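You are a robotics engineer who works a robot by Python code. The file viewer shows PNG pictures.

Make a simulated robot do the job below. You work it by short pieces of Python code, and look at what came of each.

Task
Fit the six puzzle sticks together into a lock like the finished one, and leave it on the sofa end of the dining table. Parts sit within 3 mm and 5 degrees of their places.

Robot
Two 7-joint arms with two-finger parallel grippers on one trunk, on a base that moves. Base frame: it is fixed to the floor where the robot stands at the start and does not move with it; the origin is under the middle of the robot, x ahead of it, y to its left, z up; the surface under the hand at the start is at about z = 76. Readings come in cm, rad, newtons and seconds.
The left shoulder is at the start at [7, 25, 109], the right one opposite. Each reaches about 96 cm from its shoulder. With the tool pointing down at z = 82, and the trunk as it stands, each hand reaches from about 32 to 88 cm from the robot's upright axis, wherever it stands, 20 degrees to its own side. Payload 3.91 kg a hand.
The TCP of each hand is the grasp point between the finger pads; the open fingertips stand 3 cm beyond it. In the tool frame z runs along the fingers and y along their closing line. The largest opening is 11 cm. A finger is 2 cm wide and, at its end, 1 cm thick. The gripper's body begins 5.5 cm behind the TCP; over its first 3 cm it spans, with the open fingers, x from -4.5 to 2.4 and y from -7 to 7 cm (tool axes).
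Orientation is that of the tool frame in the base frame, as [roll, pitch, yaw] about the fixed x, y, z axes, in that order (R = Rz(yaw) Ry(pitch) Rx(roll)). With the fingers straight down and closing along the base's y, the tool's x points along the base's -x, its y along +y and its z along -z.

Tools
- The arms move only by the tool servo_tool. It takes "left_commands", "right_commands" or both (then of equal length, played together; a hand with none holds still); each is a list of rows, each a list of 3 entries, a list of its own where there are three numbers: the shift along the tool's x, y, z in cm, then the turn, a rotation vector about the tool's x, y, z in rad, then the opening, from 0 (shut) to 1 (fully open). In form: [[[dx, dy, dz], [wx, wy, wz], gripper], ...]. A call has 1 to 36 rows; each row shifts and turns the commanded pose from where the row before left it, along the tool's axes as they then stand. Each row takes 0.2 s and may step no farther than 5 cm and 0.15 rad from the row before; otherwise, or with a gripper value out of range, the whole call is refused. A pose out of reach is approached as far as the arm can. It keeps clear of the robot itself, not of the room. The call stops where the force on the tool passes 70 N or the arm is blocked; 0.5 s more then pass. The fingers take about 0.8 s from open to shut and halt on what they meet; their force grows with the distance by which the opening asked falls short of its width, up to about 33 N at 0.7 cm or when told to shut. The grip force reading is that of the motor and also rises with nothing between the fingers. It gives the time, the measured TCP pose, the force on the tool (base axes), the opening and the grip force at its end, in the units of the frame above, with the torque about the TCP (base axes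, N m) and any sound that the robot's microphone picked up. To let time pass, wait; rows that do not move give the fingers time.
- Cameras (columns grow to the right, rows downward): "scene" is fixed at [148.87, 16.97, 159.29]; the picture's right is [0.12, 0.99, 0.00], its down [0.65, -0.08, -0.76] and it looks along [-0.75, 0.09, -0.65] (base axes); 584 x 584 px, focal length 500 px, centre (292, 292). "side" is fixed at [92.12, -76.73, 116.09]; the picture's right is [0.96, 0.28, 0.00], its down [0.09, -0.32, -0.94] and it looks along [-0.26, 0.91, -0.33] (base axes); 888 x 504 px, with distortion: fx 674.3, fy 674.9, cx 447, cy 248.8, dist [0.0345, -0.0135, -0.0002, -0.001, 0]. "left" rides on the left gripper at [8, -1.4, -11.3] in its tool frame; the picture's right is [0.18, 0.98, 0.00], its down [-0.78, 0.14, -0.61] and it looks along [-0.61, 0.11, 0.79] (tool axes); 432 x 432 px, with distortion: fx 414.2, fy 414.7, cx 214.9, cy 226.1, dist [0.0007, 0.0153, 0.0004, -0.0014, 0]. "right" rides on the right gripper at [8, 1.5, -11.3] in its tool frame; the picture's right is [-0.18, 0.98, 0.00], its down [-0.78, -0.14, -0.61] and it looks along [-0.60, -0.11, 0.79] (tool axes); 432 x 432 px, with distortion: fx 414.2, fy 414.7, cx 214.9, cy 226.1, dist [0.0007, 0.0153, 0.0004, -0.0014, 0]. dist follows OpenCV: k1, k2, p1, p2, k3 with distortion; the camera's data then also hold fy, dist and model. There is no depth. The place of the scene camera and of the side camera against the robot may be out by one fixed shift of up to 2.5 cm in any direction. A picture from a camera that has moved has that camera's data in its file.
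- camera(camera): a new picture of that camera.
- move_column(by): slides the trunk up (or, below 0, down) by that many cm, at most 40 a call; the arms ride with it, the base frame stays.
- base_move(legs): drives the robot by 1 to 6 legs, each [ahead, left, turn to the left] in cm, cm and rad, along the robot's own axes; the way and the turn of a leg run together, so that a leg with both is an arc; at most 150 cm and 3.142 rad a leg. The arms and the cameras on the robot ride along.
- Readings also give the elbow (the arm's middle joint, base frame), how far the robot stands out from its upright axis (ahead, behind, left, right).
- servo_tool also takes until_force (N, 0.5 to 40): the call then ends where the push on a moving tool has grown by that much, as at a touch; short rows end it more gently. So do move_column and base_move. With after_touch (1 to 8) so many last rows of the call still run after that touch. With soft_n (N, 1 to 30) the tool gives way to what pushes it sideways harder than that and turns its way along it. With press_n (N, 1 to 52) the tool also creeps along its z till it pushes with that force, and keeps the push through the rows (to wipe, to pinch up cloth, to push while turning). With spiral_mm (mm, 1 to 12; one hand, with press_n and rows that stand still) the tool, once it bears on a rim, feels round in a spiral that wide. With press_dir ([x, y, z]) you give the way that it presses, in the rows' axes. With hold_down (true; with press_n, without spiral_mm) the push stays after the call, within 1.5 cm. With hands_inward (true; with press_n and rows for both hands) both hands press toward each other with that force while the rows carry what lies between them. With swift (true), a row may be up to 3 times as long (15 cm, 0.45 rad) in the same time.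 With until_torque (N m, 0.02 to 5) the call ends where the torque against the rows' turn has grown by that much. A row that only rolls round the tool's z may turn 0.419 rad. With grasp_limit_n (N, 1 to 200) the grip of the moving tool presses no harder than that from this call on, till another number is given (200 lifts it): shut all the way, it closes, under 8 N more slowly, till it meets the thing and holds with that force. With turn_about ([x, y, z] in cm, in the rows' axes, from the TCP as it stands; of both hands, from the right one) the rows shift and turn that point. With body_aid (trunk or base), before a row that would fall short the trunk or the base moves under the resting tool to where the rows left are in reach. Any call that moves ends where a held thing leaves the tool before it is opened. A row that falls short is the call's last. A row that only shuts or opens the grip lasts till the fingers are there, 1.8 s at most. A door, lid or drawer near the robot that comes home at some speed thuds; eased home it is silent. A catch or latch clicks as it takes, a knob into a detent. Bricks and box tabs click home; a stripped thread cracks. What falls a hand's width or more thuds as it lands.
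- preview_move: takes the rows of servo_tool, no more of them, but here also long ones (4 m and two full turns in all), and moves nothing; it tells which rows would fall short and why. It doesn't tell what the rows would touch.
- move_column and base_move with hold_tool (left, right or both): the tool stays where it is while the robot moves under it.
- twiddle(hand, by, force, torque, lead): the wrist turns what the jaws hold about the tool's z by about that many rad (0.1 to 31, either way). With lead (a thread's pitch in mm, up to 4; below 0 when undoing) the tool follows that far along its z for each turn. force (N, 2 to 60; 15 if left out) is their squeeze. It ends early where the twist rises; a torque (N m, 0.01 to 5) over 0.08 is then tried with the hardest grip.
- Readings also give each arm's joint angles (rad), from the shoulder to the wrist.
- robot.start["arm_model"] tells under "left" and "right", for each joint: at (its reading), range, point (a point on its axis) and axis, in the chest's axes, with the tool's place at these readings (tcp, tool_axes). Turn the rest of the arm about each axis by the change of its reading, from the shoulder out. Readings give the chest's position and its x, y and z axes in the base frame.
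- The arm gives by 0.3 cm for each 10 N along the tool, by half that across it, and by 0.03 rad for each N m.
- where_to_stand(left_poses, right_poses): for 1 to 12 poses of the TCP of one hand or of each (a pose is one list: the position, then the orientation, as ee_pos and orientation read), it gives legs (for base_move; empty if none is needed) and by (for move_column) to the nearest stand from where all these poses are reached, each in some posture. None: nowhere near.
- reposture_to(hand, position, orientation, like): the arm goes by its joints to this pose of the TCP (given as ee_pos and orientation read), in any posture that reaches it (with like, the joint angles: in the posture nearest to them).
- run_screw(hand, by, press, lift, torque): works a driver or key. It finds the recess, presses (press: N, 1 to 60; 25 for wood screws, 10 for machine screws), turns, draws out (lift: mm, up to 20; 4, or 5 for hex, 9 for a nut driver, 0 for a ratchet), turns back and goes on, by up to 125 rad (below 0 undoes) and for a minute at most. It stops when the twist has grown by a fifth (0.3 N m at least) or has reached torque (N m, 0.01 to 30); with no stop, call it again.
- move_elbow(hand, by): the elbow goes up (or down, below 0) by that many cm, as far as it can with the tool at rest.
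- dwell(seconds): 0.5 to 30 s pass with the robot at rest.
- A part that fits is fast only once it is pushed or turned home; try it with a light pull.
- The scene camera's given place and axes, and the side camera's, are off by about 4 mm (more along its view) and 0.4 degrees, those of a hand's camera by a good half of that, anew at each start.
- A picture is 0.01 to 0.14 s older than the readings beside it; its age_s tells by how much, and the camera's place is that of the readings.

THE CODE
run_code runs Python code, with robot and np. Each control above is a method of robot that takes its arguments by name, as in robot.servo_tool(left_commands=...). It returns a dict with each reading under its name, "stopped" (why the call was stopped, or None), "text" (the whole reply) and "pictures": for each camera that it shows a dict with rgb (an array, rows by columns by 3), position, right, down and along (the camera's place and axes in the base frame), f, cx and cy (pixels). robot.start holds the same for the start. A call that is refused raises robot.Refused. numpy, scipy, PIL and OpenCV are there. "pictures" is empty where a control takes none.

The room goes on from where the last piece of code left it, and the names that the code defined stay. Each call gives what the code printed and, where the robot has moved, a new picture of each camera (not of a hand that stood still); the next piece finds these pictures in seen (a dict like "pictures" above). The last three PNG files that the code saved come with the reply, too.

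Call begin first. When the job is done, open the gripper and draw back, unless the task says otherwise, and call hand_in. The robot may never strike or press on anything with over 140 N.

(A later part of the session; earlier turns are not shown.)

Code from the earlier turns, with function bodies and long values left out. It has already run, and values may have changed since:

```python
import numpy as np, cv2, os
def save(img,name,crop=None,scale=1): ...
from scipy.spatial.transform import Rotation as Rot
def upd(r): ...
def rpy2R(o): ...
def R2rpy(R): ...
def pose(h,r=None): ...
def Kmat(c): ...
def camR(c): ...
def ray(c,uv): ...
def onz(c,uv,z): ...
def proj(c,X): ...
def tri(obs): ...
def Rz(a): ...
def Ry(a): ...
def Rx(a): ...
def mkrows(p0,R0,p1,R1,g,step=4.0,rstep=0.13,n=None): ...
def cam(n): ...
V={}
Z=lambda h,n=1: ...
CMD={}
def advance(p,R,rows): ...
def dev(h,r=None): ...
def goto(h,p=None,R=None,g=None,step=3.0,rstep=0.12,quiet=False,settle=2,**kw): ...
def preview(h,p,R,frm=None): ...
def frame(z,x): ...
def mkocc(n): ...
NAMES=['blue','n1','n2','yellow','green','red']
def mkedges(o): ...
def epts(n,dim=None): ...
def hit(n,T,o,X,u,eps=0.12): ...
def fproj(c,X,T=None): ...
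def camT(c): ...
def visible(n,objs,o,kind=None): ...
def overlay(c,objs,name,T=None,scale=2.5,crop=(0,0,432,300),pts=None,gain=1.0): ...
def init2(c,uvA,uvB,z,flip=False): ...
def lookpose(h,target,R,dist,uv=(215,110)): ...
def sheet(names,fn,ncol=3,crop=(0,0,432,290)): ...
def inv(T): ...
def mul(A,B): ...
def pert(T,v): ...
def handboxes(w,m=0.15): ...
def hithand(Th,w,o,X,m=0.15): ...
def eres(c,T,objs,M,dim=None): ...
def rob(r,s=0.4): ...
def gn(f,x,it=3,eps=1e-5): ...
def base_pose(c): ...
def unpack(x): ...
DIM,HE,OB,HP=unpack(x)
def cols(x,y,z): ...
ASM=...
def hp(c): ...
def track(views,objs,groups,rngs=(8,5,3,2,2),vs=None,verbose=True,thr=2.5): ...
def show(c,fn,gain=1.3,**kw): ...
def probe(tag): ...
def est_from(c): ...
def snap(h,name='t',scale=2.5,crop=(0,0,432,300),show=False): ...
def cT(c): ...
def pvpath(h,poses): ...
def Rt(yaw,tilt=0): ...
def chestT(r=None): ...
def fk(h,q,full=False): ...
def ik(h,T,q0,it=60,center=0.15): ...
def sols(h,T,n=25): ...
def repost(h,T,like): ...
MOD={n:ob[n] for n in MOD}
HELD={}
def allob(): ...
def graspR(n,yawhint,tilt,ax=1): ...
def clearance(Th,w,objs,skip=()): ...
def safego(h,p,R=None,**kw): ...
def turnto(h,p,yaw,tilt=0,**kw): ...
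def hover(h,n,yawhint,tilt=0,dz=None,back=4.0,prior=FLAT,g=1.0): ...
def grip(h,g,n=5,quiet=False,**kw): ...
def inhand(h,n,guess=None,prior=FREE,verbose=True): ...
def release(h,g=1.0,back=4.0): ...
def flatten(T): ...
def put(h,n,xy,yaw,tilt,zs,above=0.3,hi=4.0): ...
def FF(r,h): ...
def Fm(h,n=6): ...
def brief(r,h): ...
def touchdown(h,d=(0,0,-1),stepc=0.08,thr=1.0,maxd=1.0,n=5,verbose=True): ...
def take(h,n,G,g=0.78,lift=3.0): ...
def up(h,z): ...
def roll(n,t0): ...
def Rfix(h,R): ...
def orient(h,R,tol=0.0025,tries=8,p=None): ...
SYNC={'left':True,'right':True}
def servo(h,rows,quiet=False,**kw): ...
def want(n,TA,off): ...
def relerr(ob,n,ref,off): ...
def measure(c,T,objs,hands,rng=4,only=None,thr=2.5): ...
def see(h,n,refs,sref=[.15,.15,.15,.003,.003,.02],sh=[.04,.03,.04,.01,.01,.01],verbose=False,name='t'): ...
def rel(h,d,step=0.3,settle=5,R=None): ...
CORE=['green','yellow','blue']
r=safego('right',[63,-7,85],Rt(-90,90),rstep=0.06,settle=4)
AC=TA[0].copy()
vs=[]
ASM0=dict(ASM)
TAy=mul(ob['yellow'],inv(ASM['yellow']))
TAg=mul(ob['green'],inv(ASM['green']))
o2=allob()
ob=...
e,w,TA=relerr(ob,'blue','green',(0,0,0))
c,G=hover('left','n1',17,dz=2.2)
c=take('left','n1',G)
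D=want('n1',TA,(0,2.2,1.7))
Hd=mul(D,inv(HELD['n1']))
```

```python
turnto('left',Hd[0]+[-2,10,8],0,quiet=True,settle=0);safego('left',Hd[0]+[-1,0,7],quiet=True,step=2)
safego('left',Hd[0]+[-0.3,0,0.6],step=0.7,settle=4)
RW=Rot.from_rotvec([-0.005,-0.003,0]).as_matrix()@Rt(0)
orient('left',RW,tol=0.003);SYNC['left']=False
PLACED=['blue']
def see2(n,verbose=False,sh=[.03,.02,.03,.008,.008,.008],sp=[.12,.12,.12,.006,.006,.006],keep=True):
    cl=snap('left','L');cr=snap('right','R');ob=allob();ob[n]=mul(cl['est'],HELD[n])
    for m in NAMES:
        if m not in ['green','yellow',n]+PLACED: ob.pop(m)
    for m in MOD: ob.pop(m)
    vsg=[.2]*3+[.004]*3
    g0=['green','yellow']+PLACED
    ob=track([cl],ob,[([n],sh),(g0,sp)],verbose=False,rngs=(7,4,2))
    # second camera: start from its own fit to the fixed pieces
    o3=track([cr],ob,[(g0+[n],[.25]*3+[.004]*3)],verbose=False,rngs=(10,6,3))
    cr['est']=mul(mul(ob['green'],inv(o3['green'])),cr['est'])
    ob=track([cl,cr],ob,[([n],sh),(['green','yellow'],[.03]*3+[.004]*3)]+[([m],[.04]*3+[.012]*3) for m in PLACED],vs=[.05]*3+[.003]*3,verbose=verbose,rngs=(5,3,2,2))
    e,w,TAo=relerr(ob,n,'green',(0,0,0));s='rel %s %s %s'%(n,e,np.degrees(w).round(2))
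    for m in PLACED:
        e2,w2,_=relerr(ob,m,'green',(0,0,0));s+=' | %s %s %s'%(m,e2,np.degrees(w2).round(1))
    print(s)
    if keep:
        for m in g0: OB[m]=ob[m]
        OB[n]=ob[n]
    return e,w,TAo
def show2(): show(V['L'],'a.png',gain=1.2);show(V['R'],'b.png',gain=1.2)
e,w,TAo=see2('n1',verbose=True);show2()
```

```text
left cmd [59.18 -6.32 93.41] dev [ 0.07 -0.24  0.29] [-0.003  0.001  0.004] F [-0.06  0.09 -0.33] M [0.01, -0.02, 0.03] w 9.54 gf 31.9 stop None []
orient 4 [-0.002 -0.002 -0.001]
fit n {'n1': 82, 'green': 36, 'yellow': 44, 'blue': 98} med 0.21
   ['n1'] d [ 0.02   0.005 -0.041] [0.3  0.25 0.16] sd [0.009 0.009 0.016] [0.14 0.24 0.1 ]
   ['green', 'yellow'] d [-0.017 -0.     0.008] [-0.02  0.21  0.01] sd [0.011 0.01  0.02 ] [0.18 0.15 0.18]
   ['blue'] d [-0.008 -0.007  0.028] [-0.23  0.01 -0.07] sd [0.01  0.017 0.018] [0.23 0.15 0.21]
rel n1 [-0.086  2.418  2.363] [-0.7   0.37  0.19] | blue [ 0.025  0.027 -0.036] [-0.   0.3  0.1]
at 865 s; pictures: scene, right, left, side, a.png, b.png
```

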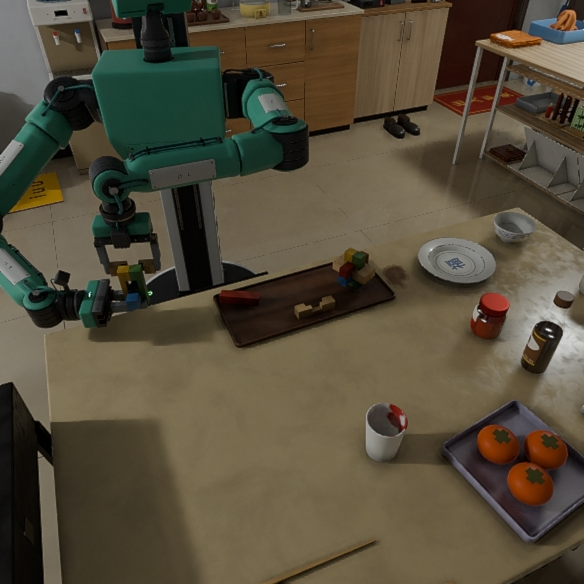

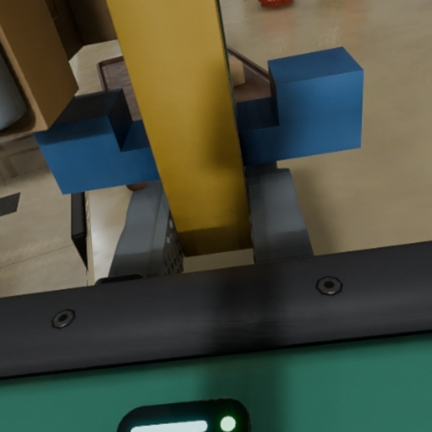

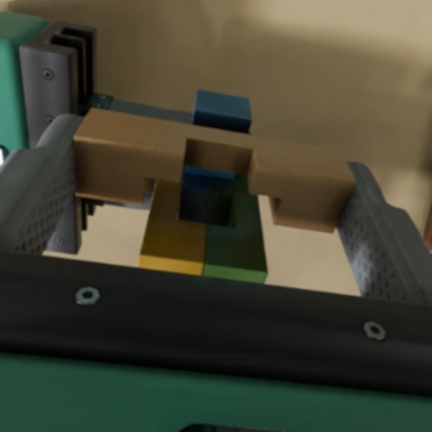

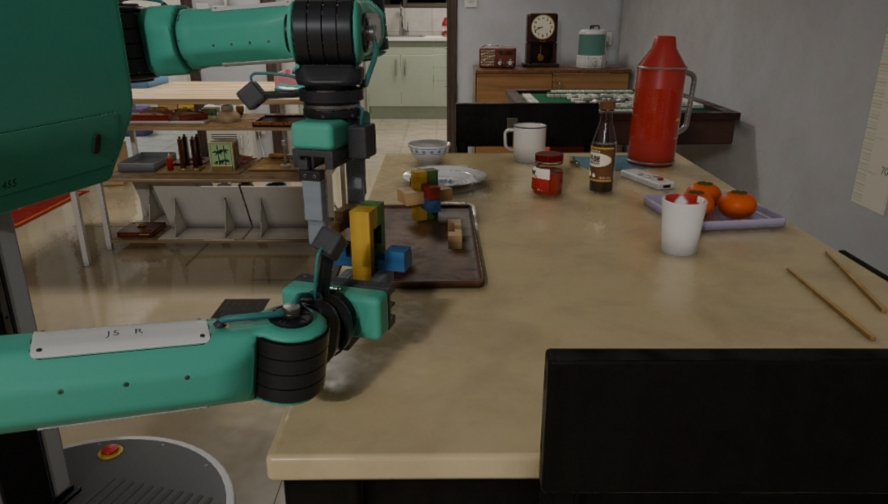

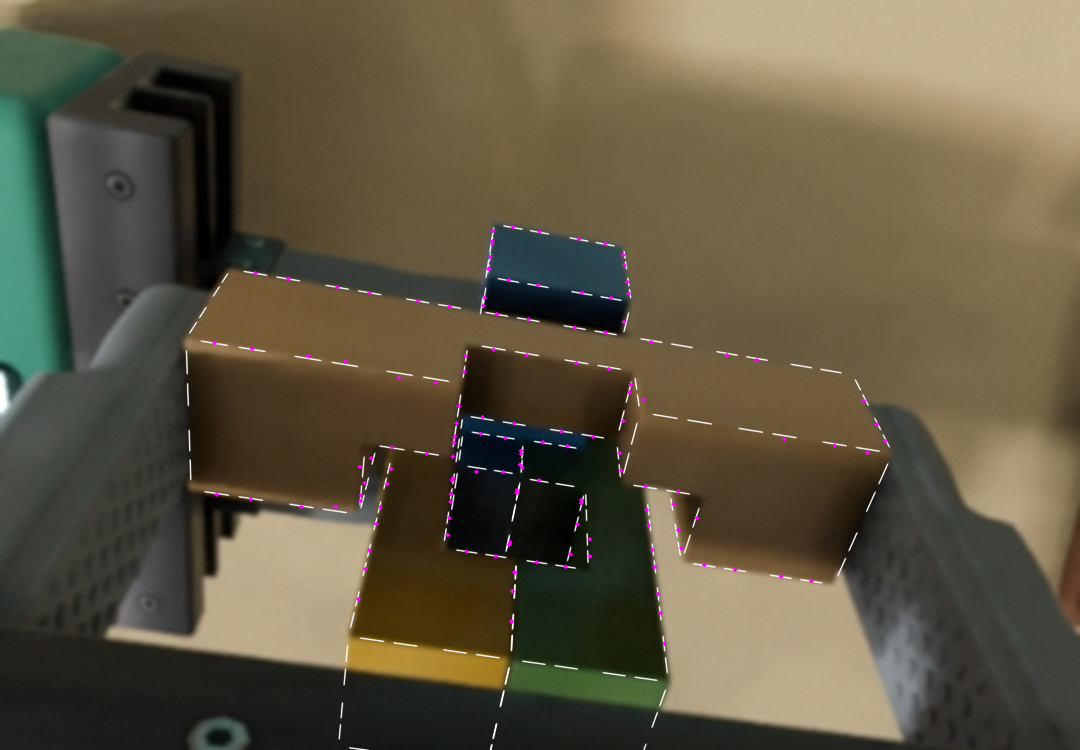

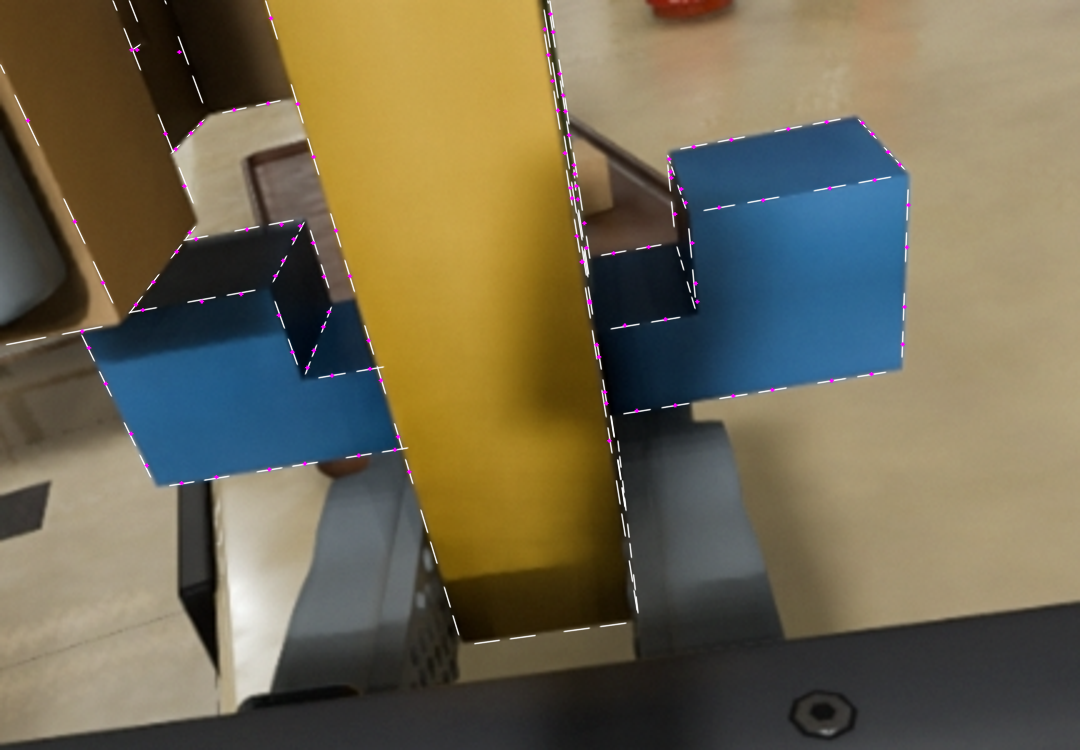

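```python
def upheld(n): HELD[n]=mul(inv(V['L']['est']),V['L']['ob'][n])
upheld('n1')
F0=Fm('left',10);FR0=Fm('right',10)
def stepto(n,tgt,gain=(.7,1,.8),step=0.12,**kw):
    global e,w,TAo
    r=rel('left',TAo[1]@((np.array(tgt)-e)*gain),step=step);f=TAo[1].T@(FF(r,'left')-F0)
    snd=[l for l in r['text'].split('\n') if any(s in l for s in('sound','hear','click','thud'))]
    print('F',f.round(1),snd if snd else '',end=' ')
    e,w,TAo=see2(n,**kw);return f
for tgt in ((0,1.7,1.6),(0,1.4,1.6),(0,1.0,1.6),(0,0.5,1.55),(0,0.1,1.5)):
    f=stepto('n1',tgt)
    if np.linalg.norm(f)>1.5: break
show2()
```

```text
F [-0.2 -0.1  0.4]  rel n1 [-0.095  1.664  1.691] [-0.53  0.58  0.05] | blue [ 0.002  0.017 -0.04 ] [-0.1  0.6  0. ]
F [-0.2 -0.  -0.1]  rel n1 [-0.079  1.446  1.655] [-0.57  0.81 -0.17] | blue [-0.004  0.006 -0.066] [-0.3  0.9 -0. ]
F [-0.   0.1 -0.1]  rel n1 [-0.012  0.957  1.6  ] [-0.95  0.78 -0.36] | blue [ 0.002 -0.003 -0.08 ] [-0.4  0.8 -0.1]
F [-0.2 -0.1 -0.1]  rel n1 [0.001 0.549 1.572] [-0.67  0.59 -0.48] | blue [ 0.009  0.001 -0.095] [-0.2  0.8 -0.2]
F [ 0.  -0.  -0.1]  rel n1 [-0.018  0.039  1.447] [-0.33  0.36 -0.48] | blue [ 0.029  0.004 -0.11 ] [-0.   0.7 -0.1]
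at 880 s; pictures: scene, left, side, a.png, b.png
```

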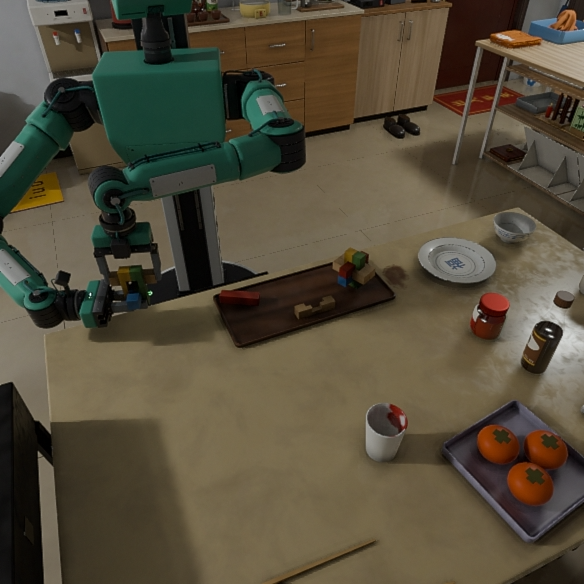

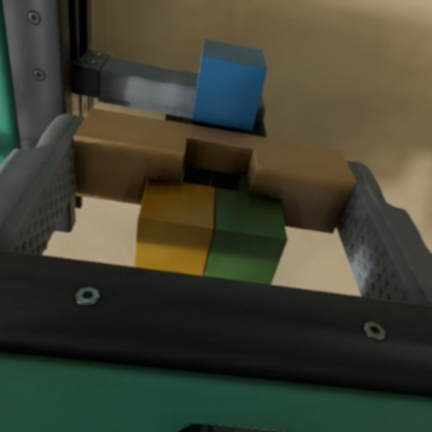

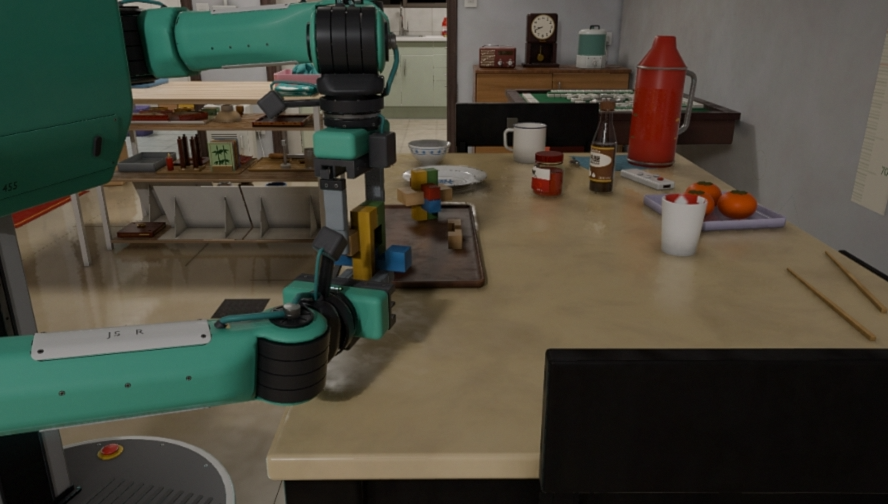

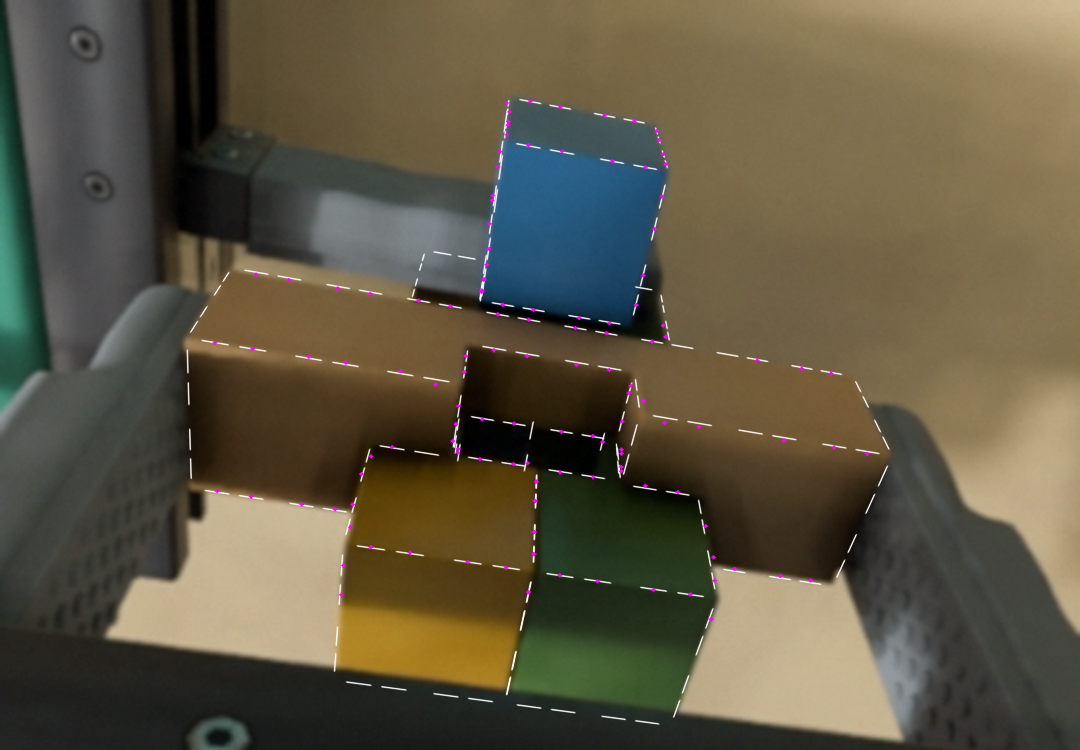

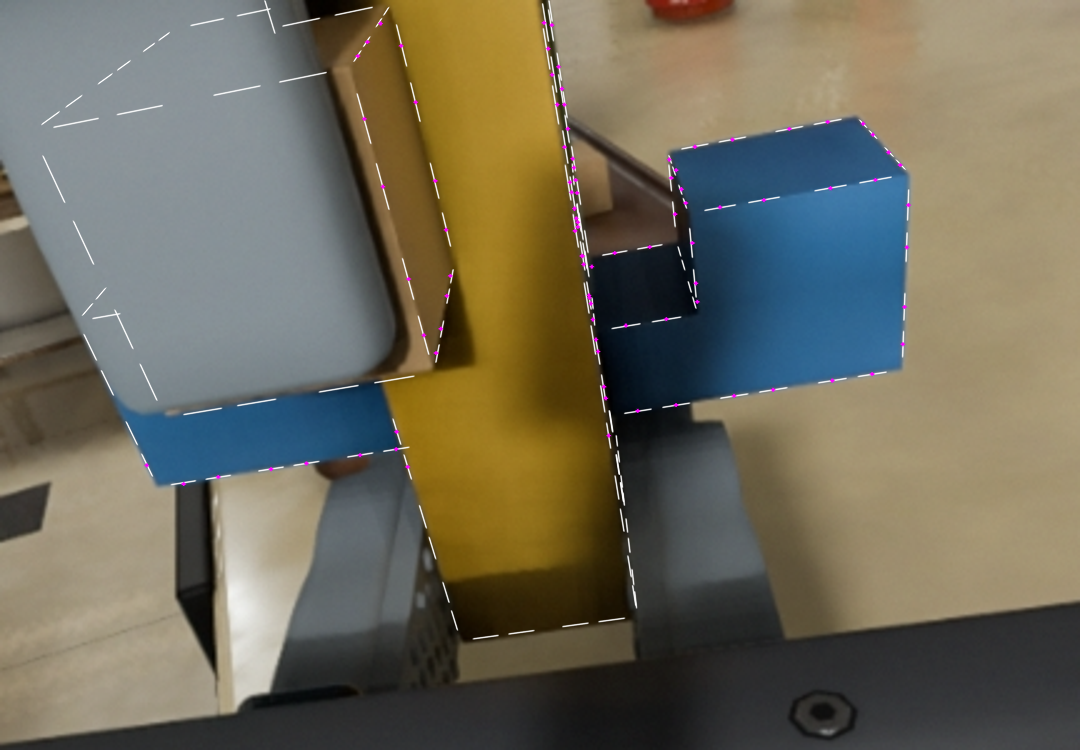

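```python
for tgt in ((0,0.0,1.25),(0,0.0,0.95),(0,0.0,0.5),(0,0,0.1)):
    f=stepto('n1',tgt,gain=(.6,.7,1),step=0.08,keep=False)
    if np.linalg.norm(f)>1.5: break
show2()
```

```text
F [-0.1 -0.   0.1]  rel n1 [-0.003 -0.012  1.201] [-0.27  0.38 -0.47] | blue [ 0.037  0.009 -0.126] [ 0.1  0.5 -0.1]
F [-0.1 -0.3 -0.2]  rel n1 [0.04  0.039 1.031] [-0.37  0.55 -0.51] | blue [ 0.032  0.006 -0.133] [ 0.1  0.6 -0.2]
F [-0.2  0.1 -0.1]  rel n1 [0.008 0.024 0.451] [-0.54  0.65 -0.5 ] | blue [ 0.013  0.019 -0.109] [ 0.2  0.7 -0.2]
F [ 0.   0.1 -0.1]  rel n1 [-0.036 -0.022  0.077] [-0.63  0.54 -0.44] | blue [ 0.008  0.002 -0.114] [-0.   0.7 -0.4]
at 888 s; pictures: scene, left, side, a.png, b.png
```

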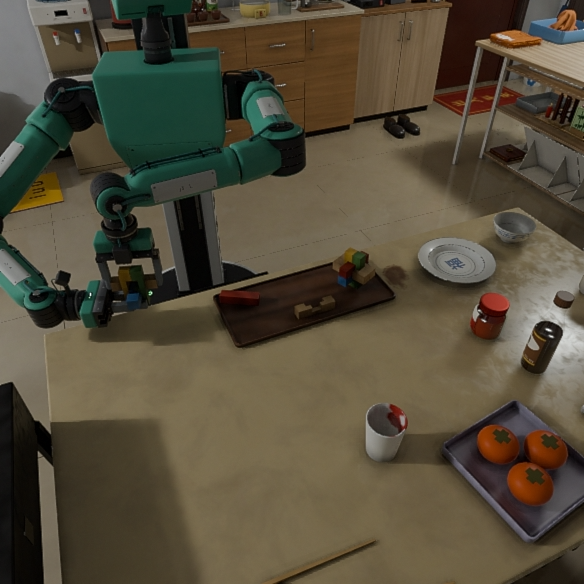

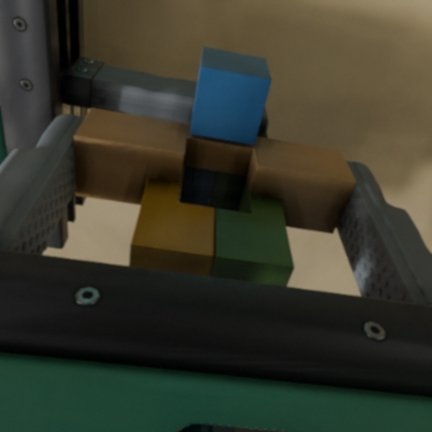

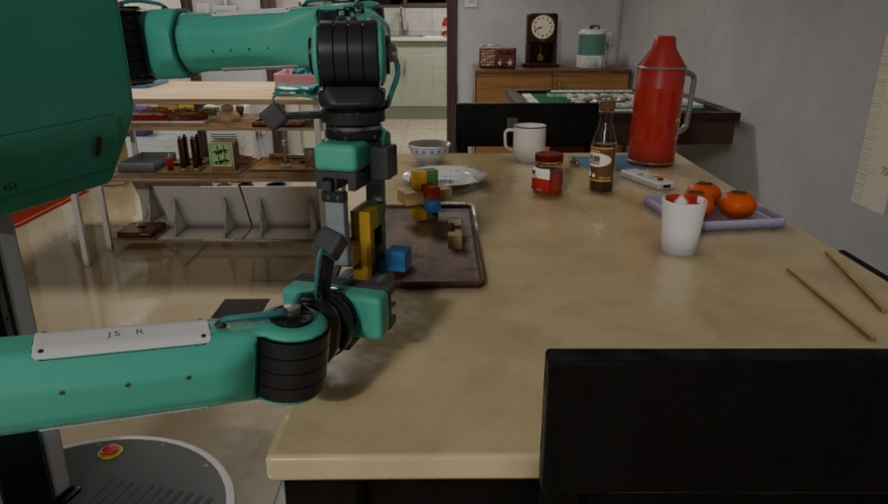

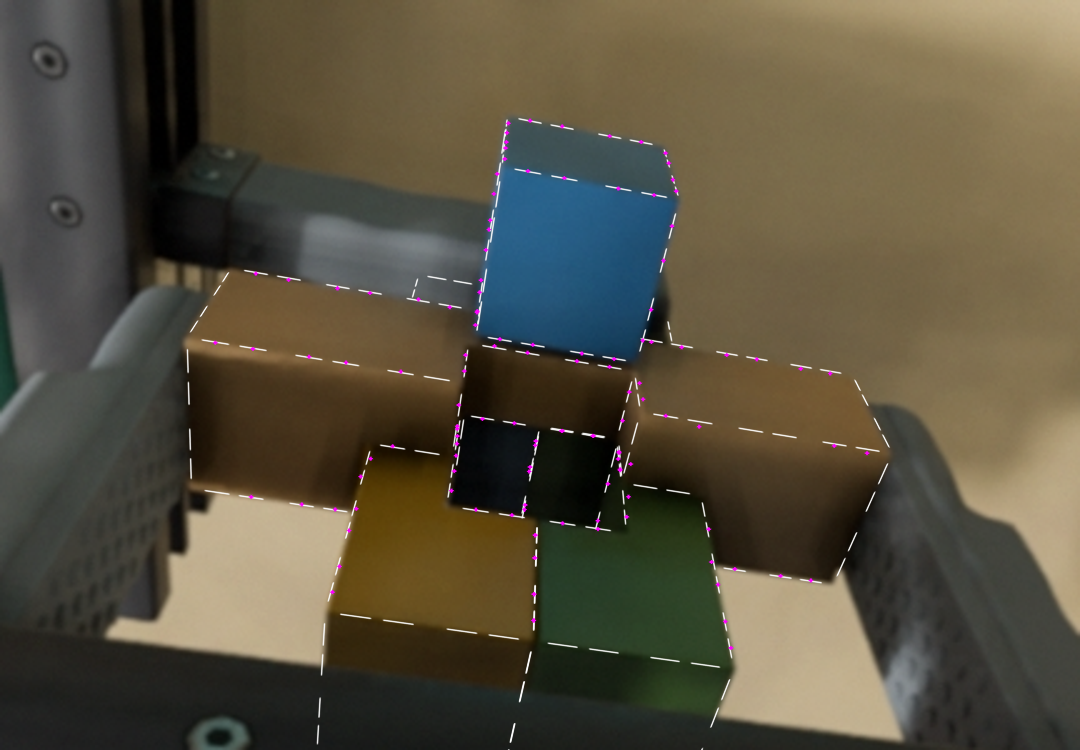

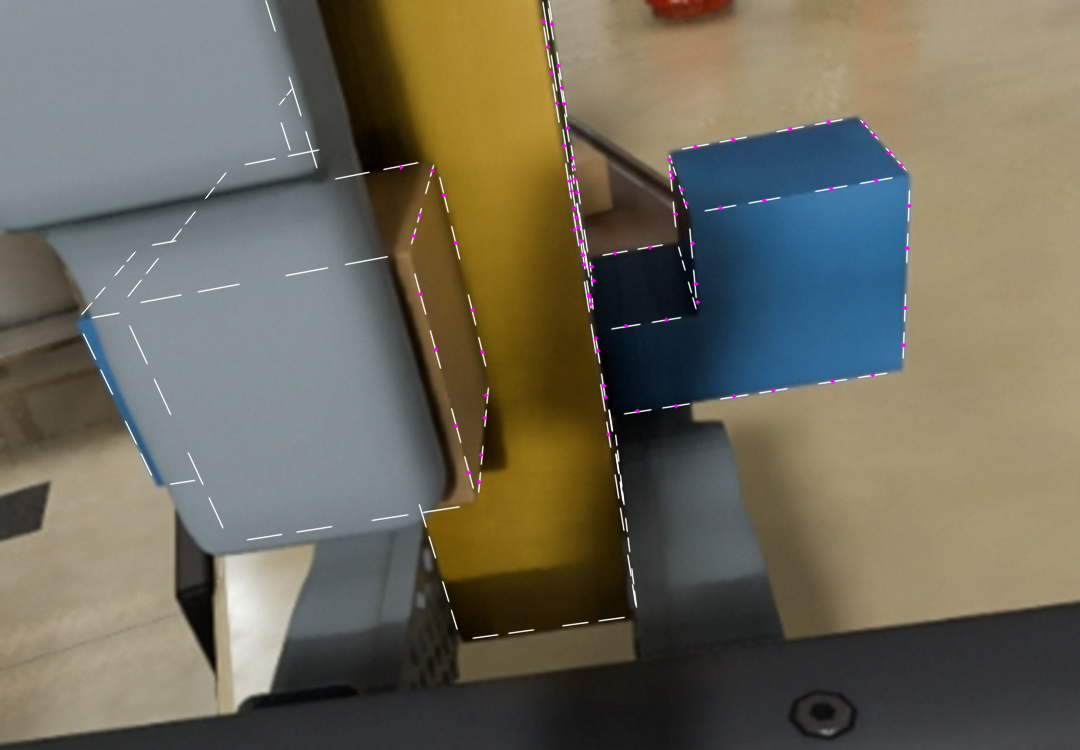

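```python
ok,f=touchdown('left',maxd=0.4,stepc=0.08,thr=0.7)
e,w,TAo=see2('n1')
rel('left',[0,0,0.06])
release('left',g=0.96,back=0);HELD.pop('n1');PLACED.append('n1')
r=rel('left',[0,0,3],step=0.5,settle=2);r=goto('left',CMD['left'][0]+[0,0,4.5],g=1.0,step=1,settle=4);SYNC['left']=True
def survey(tag,views=((0,0,21,(0,0,2.5)),(-60,0,21,(0,0,2.5)))):
    vs=[]
    for i,(yw,tl,d,tg) in enumerate(views):
        R=Rt(yw,tl);p=lookpose('left',AC+tg,R,d,uv=(215,130))
        turnto('left',p,yw,tl,quiet=True,settle=4,step=2);vs.append(snap('left',tag+'%d'%i))
    vs.append(snap('right',tag+'r'))
    g0=['green','yellow']+PLACED;ob={m:OB[m] for m in g0}
    ob=track(vs,ob,[(g0,[.2,.2,.2,.01,.01,.01])],vs=[.12]*3+[.003]*3,verbose=False,rngs=(10,6,4,3))
    for v in vs[1:]: v['est']=mul(v['T'],inv(HE[v['hand']]))
    ob=track(vs,ob,[(['green','yellow'],[.1]*3+[.01]*3)]+[([m],[.1]*3+[.02]*3) for m in PLACED],vs=[.05]*3+[.002]*3,rngs=(5,3,2,2),verbose=False)
    for m in PLACED:
        e,w,TA_=relerr(ob,m,'green',(0,0,0));print(m,e,np.degrees(w).round(2))
    for m in g0: OB[m]=ob[m]
    print(TA_[0],np.degrees(R2rpy(TA_[1])))
    for v,fn in zip(vs[:2]+vs[-1:],('a.png','b.png','c.png')): show(v,fn,gain=1.2)
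    return TA_
TA=survey('s1')
```

```text
touch [-0.1, 0.2, 0.1, 2.1] [0.   0.54 2.07] [61.602 -6.162 90.99 ]
rel n1 [-0.046  0.    -0.18 ] [-0.55  0.72 -0.52] | blue [ 0.016  0.01  -0.129] [-0.2  1.  -0.3]
left cmd [61.6  -6.16 98.55] dev [ 0.11 -0.09  0.08] [0.    0.001 0.001] F [0.36 0.08 0.  ] M [0.04, 0.04, 0.01] w 11.02 gf 0.1 stop None []
blue [-0.029 -0.005 -0.087] [-0.18  1.05 -0.28]
n1 [-0.062 -0.038 -0.135] [-0.04  0.91 -0.41]
[62.843 -6.166 88.89 ] [-0.171 -0.708 90.099]
at 908 s; pictures: scene, left, side, a.png, b.png, c.png
```

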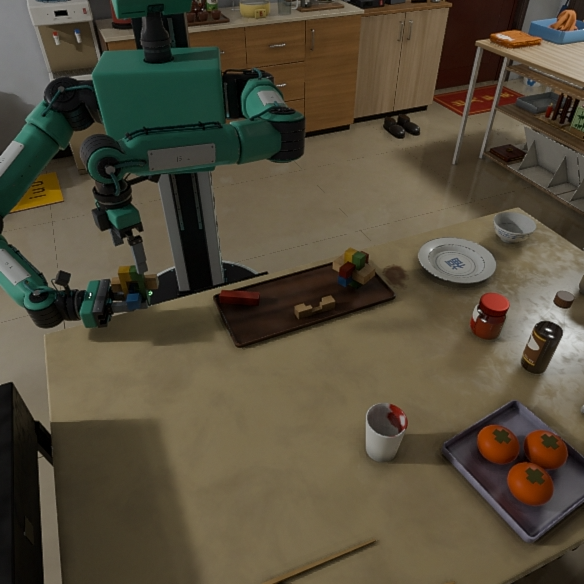

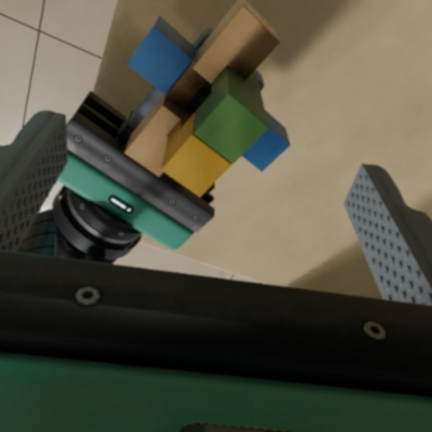

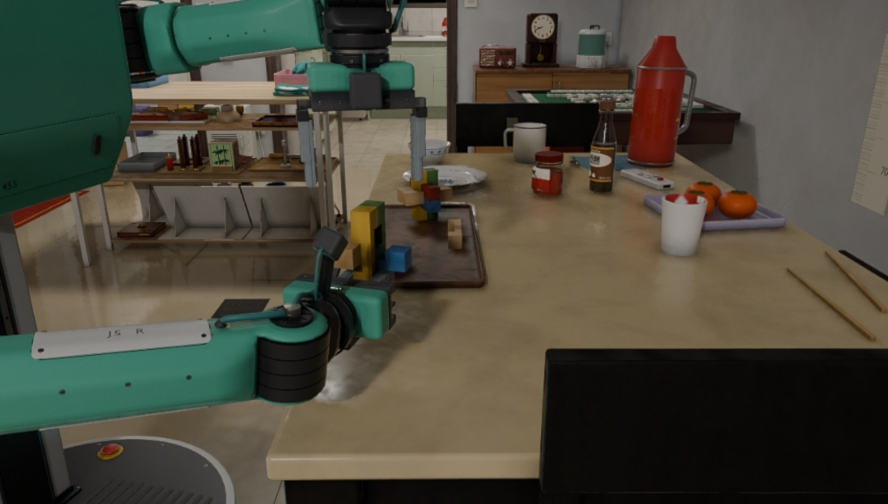

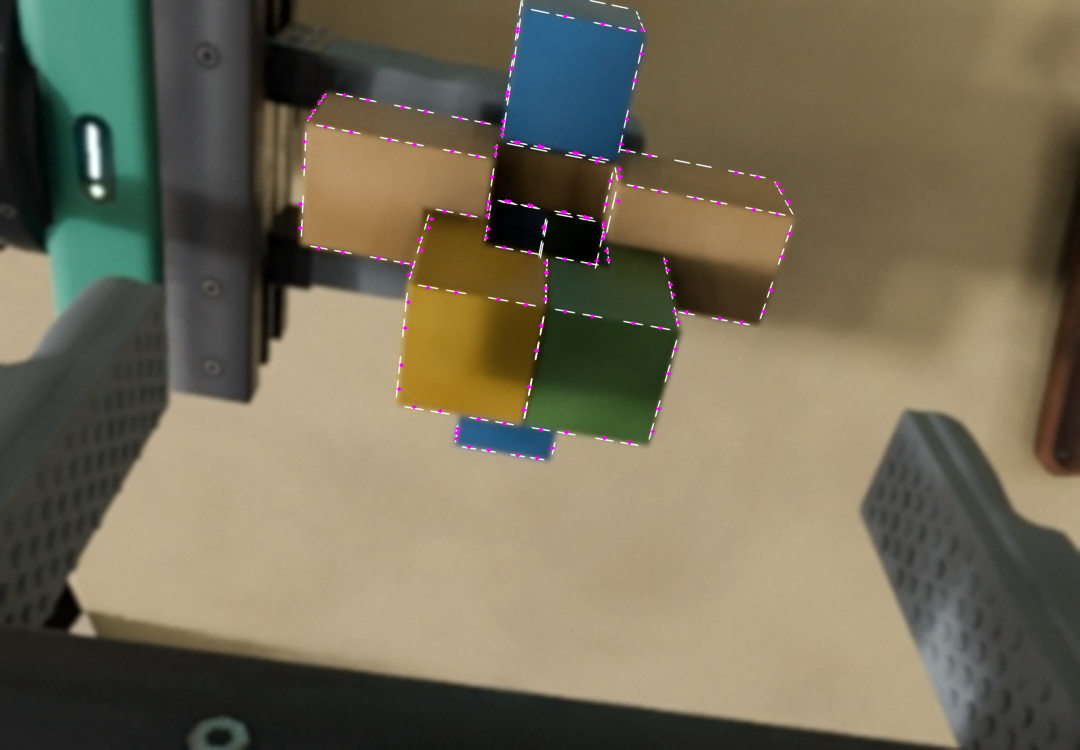

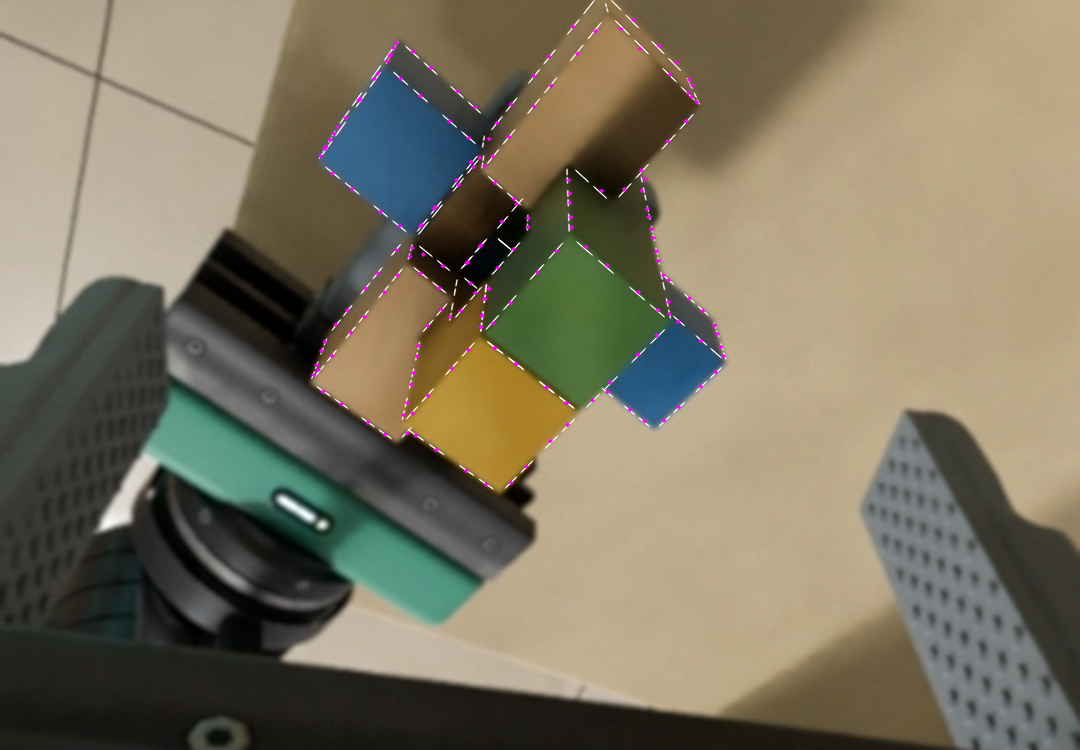

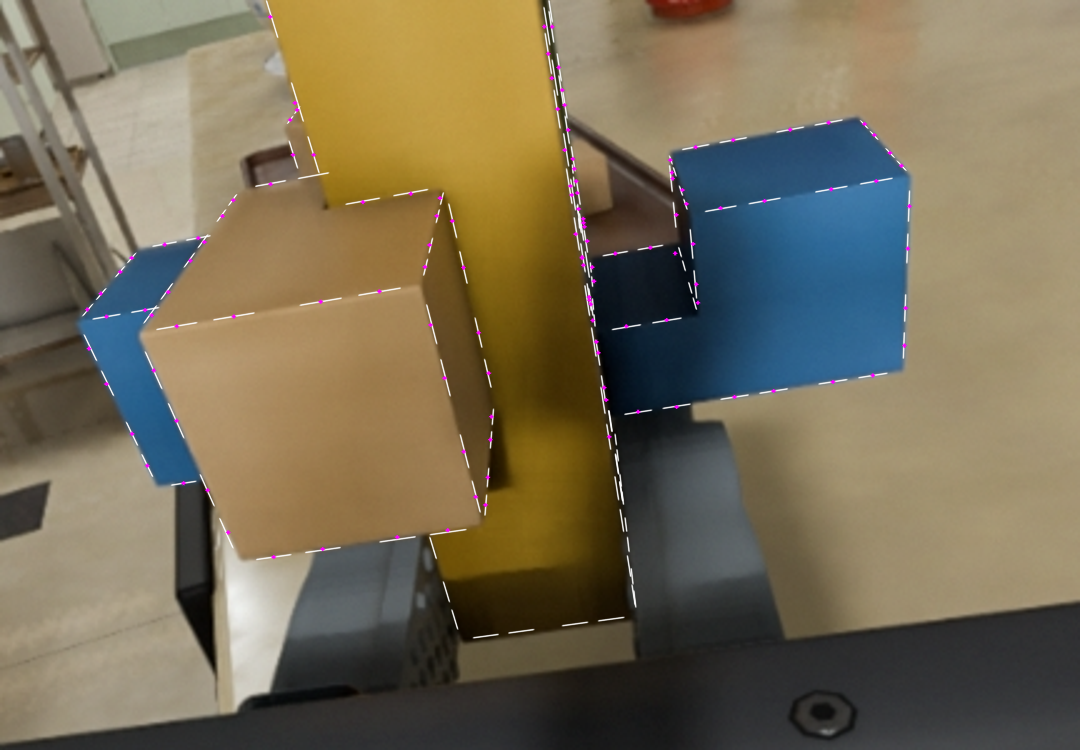

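```python
turnto('left',[63,12,99],-110,quiet=True);turnto('left',[63,32,90],-163,quiet=True)
c,G=hover('left','n2',-163,dz=2.2);OB['n2']=flatten(OB['n2'])
orient('left',G[1])
c=take('left','n2',G);show(c,'b.png');up('left',92)
D=want('n2',TA,(0,-2.2,1.7));Hd=mul(D,inv(HELD['n2']));print(Hd[0],np.degrees(R2rpy(Hd[1])))
print(pvpath('left',[(Hd[0]+[1,10,8],Rt(-180)),(Hd[0]+[1,0,7],Rt(-180)),(Hd[0],Rt(-180)),(Hd[0]+[-2.2,0,0],Rt(-180)),(Hd[0]+[-2.2,0,-1.8],Rt(-180))]))
```

```text
fit n {'n2': 87} med 0.13
   ['n2'] d [ 0.139 -0.034 -0.019] [-0.09  0.24 -0.09] sd [0.011 0.008 0.026] [0.2  0.17 0.12]
grasp at [62.481 33.666 79.906] yaw -163.7 piece [62.481 33.666 77.706] clear {'n2': 0.7, 'red_m': 1.97}
orient 1 [-0.002 -0.    -0.001]
left cmd [62.49 33.64 79.91] dev [ 0.06 -0.07 -0.03] [-0.002  0.006 -0.003] F [0.01 0.06 0.35] M [0.01, -0.02, 0.04] w 9.53 gf 32.0 stop None []
fit n {'n2': 74} med 0.15
   ['n2'] d [ 0.031 -0.005 -0.095] [-0.1  -0.01  0.12] sd [0.011 0.008 0.022] [0.28 0.25 0.16]
in hand n2 [0.029 0.013 2.295] long axis [ 0.002  1.    -0.002] z axis [-1.     0.002 -0.   ]
[66.202 -6.201 92.895] [-179.191   -0.189   -0.018]
every row is in reach
at 928 s; pictures: scene, left, side, b.png
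```

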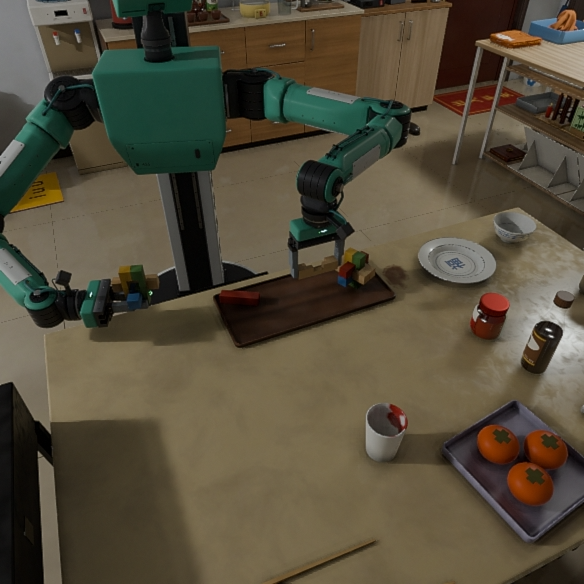

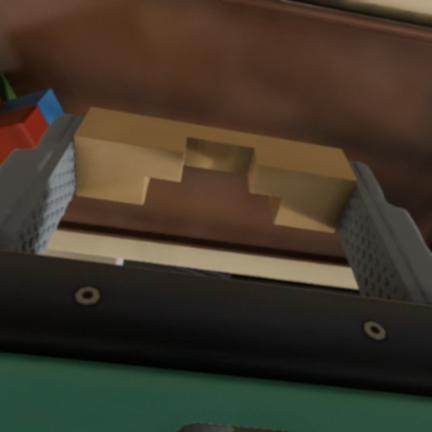

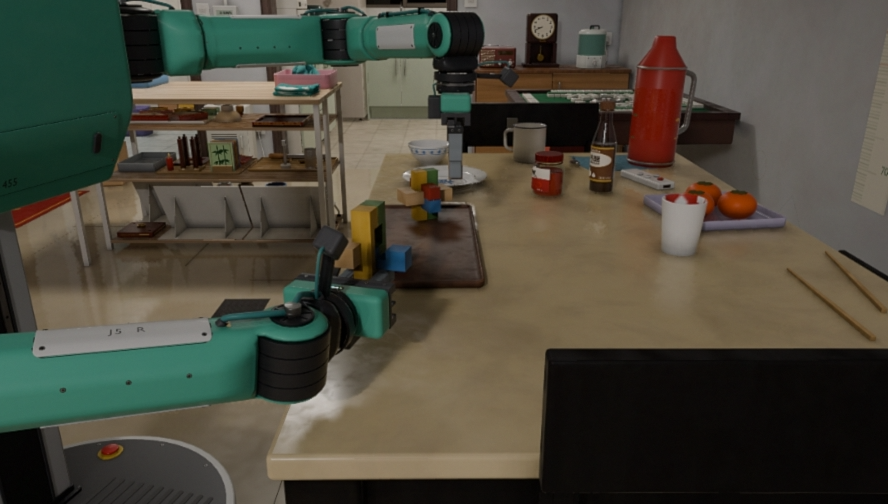

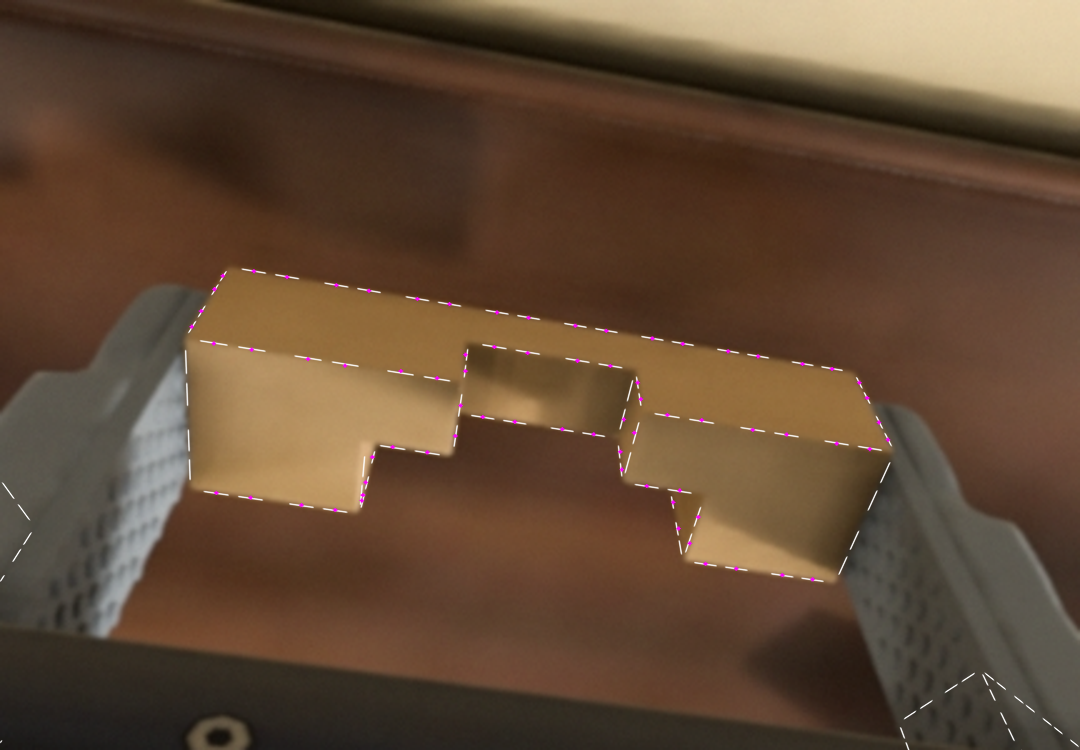

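```python
turnto('left',Hd[0]+[1,12,8],-180,quiet=True,settle=0);safego('left',Hd[0]+[1,0,7],quiet=True,step=2)
safego('left',Hd[0]+[0.3,0,0.6],step=0.7,settle=4)
RW=Rot.from_rotvec([0.001,-0.003,0]).as_matrix()@Rt(-180)
orient('left',RW,tol=0.003);SYNC['left']=False
e,w,TAo=see2('n2',verbose=True,keep=False);show2()
```

```text
left cmd [66.5 -6.2 93.5] dev [0.05 0.01 0.12] [-0.003  0.002 -0.002] F [ 0.14  0.1  -0.55] M [-0.03, 0.01, 0.0] w 9.53 gf 32.3 stop None []
orient 7 [ 0.001  0.002 -0.002]
fit n {'n1': 59, 'blue': 76, 'green': 30, 'n2': 80, 'yellow': 37} med 0.17
   ['n2'] d [ 0.003 -0.002  0.004] [ 0.01  0.07 -0.02] sd [0.009 0.007 0.016] [0.23 0.26 0.14]
   ['green', 'yellow'] d [ 0.    -0.01  -0.015] [-0.12 -0.06 -0.01] sd [0.011 0.009 0.021] [0.17 0.17 0.19]
   ['blue'] d [ 0.001 -0.018  0.015] [-0.04  0.16  0.23] sd [0.01  0.014 0.018] [0.26 0.16 0.18]
   ['n1'] d [-0.008  0.021  0.004] [ 0.13 -0.14  0.07] sd [0.013 0.012 0.019] [0.18 0.22 0.16]
rel n2 [ 0.065 -2.59   2.531] [ 0.01  0.59 -0.19] | blue [-0.034 -0.004 -0.057] [ 0.  1. -0.] | n1 [-0.031 -0.03  -0.115] [-0.1  0.7 -0.3]
at 944 s; pictures: scene, left, side, a.png, b.png
```

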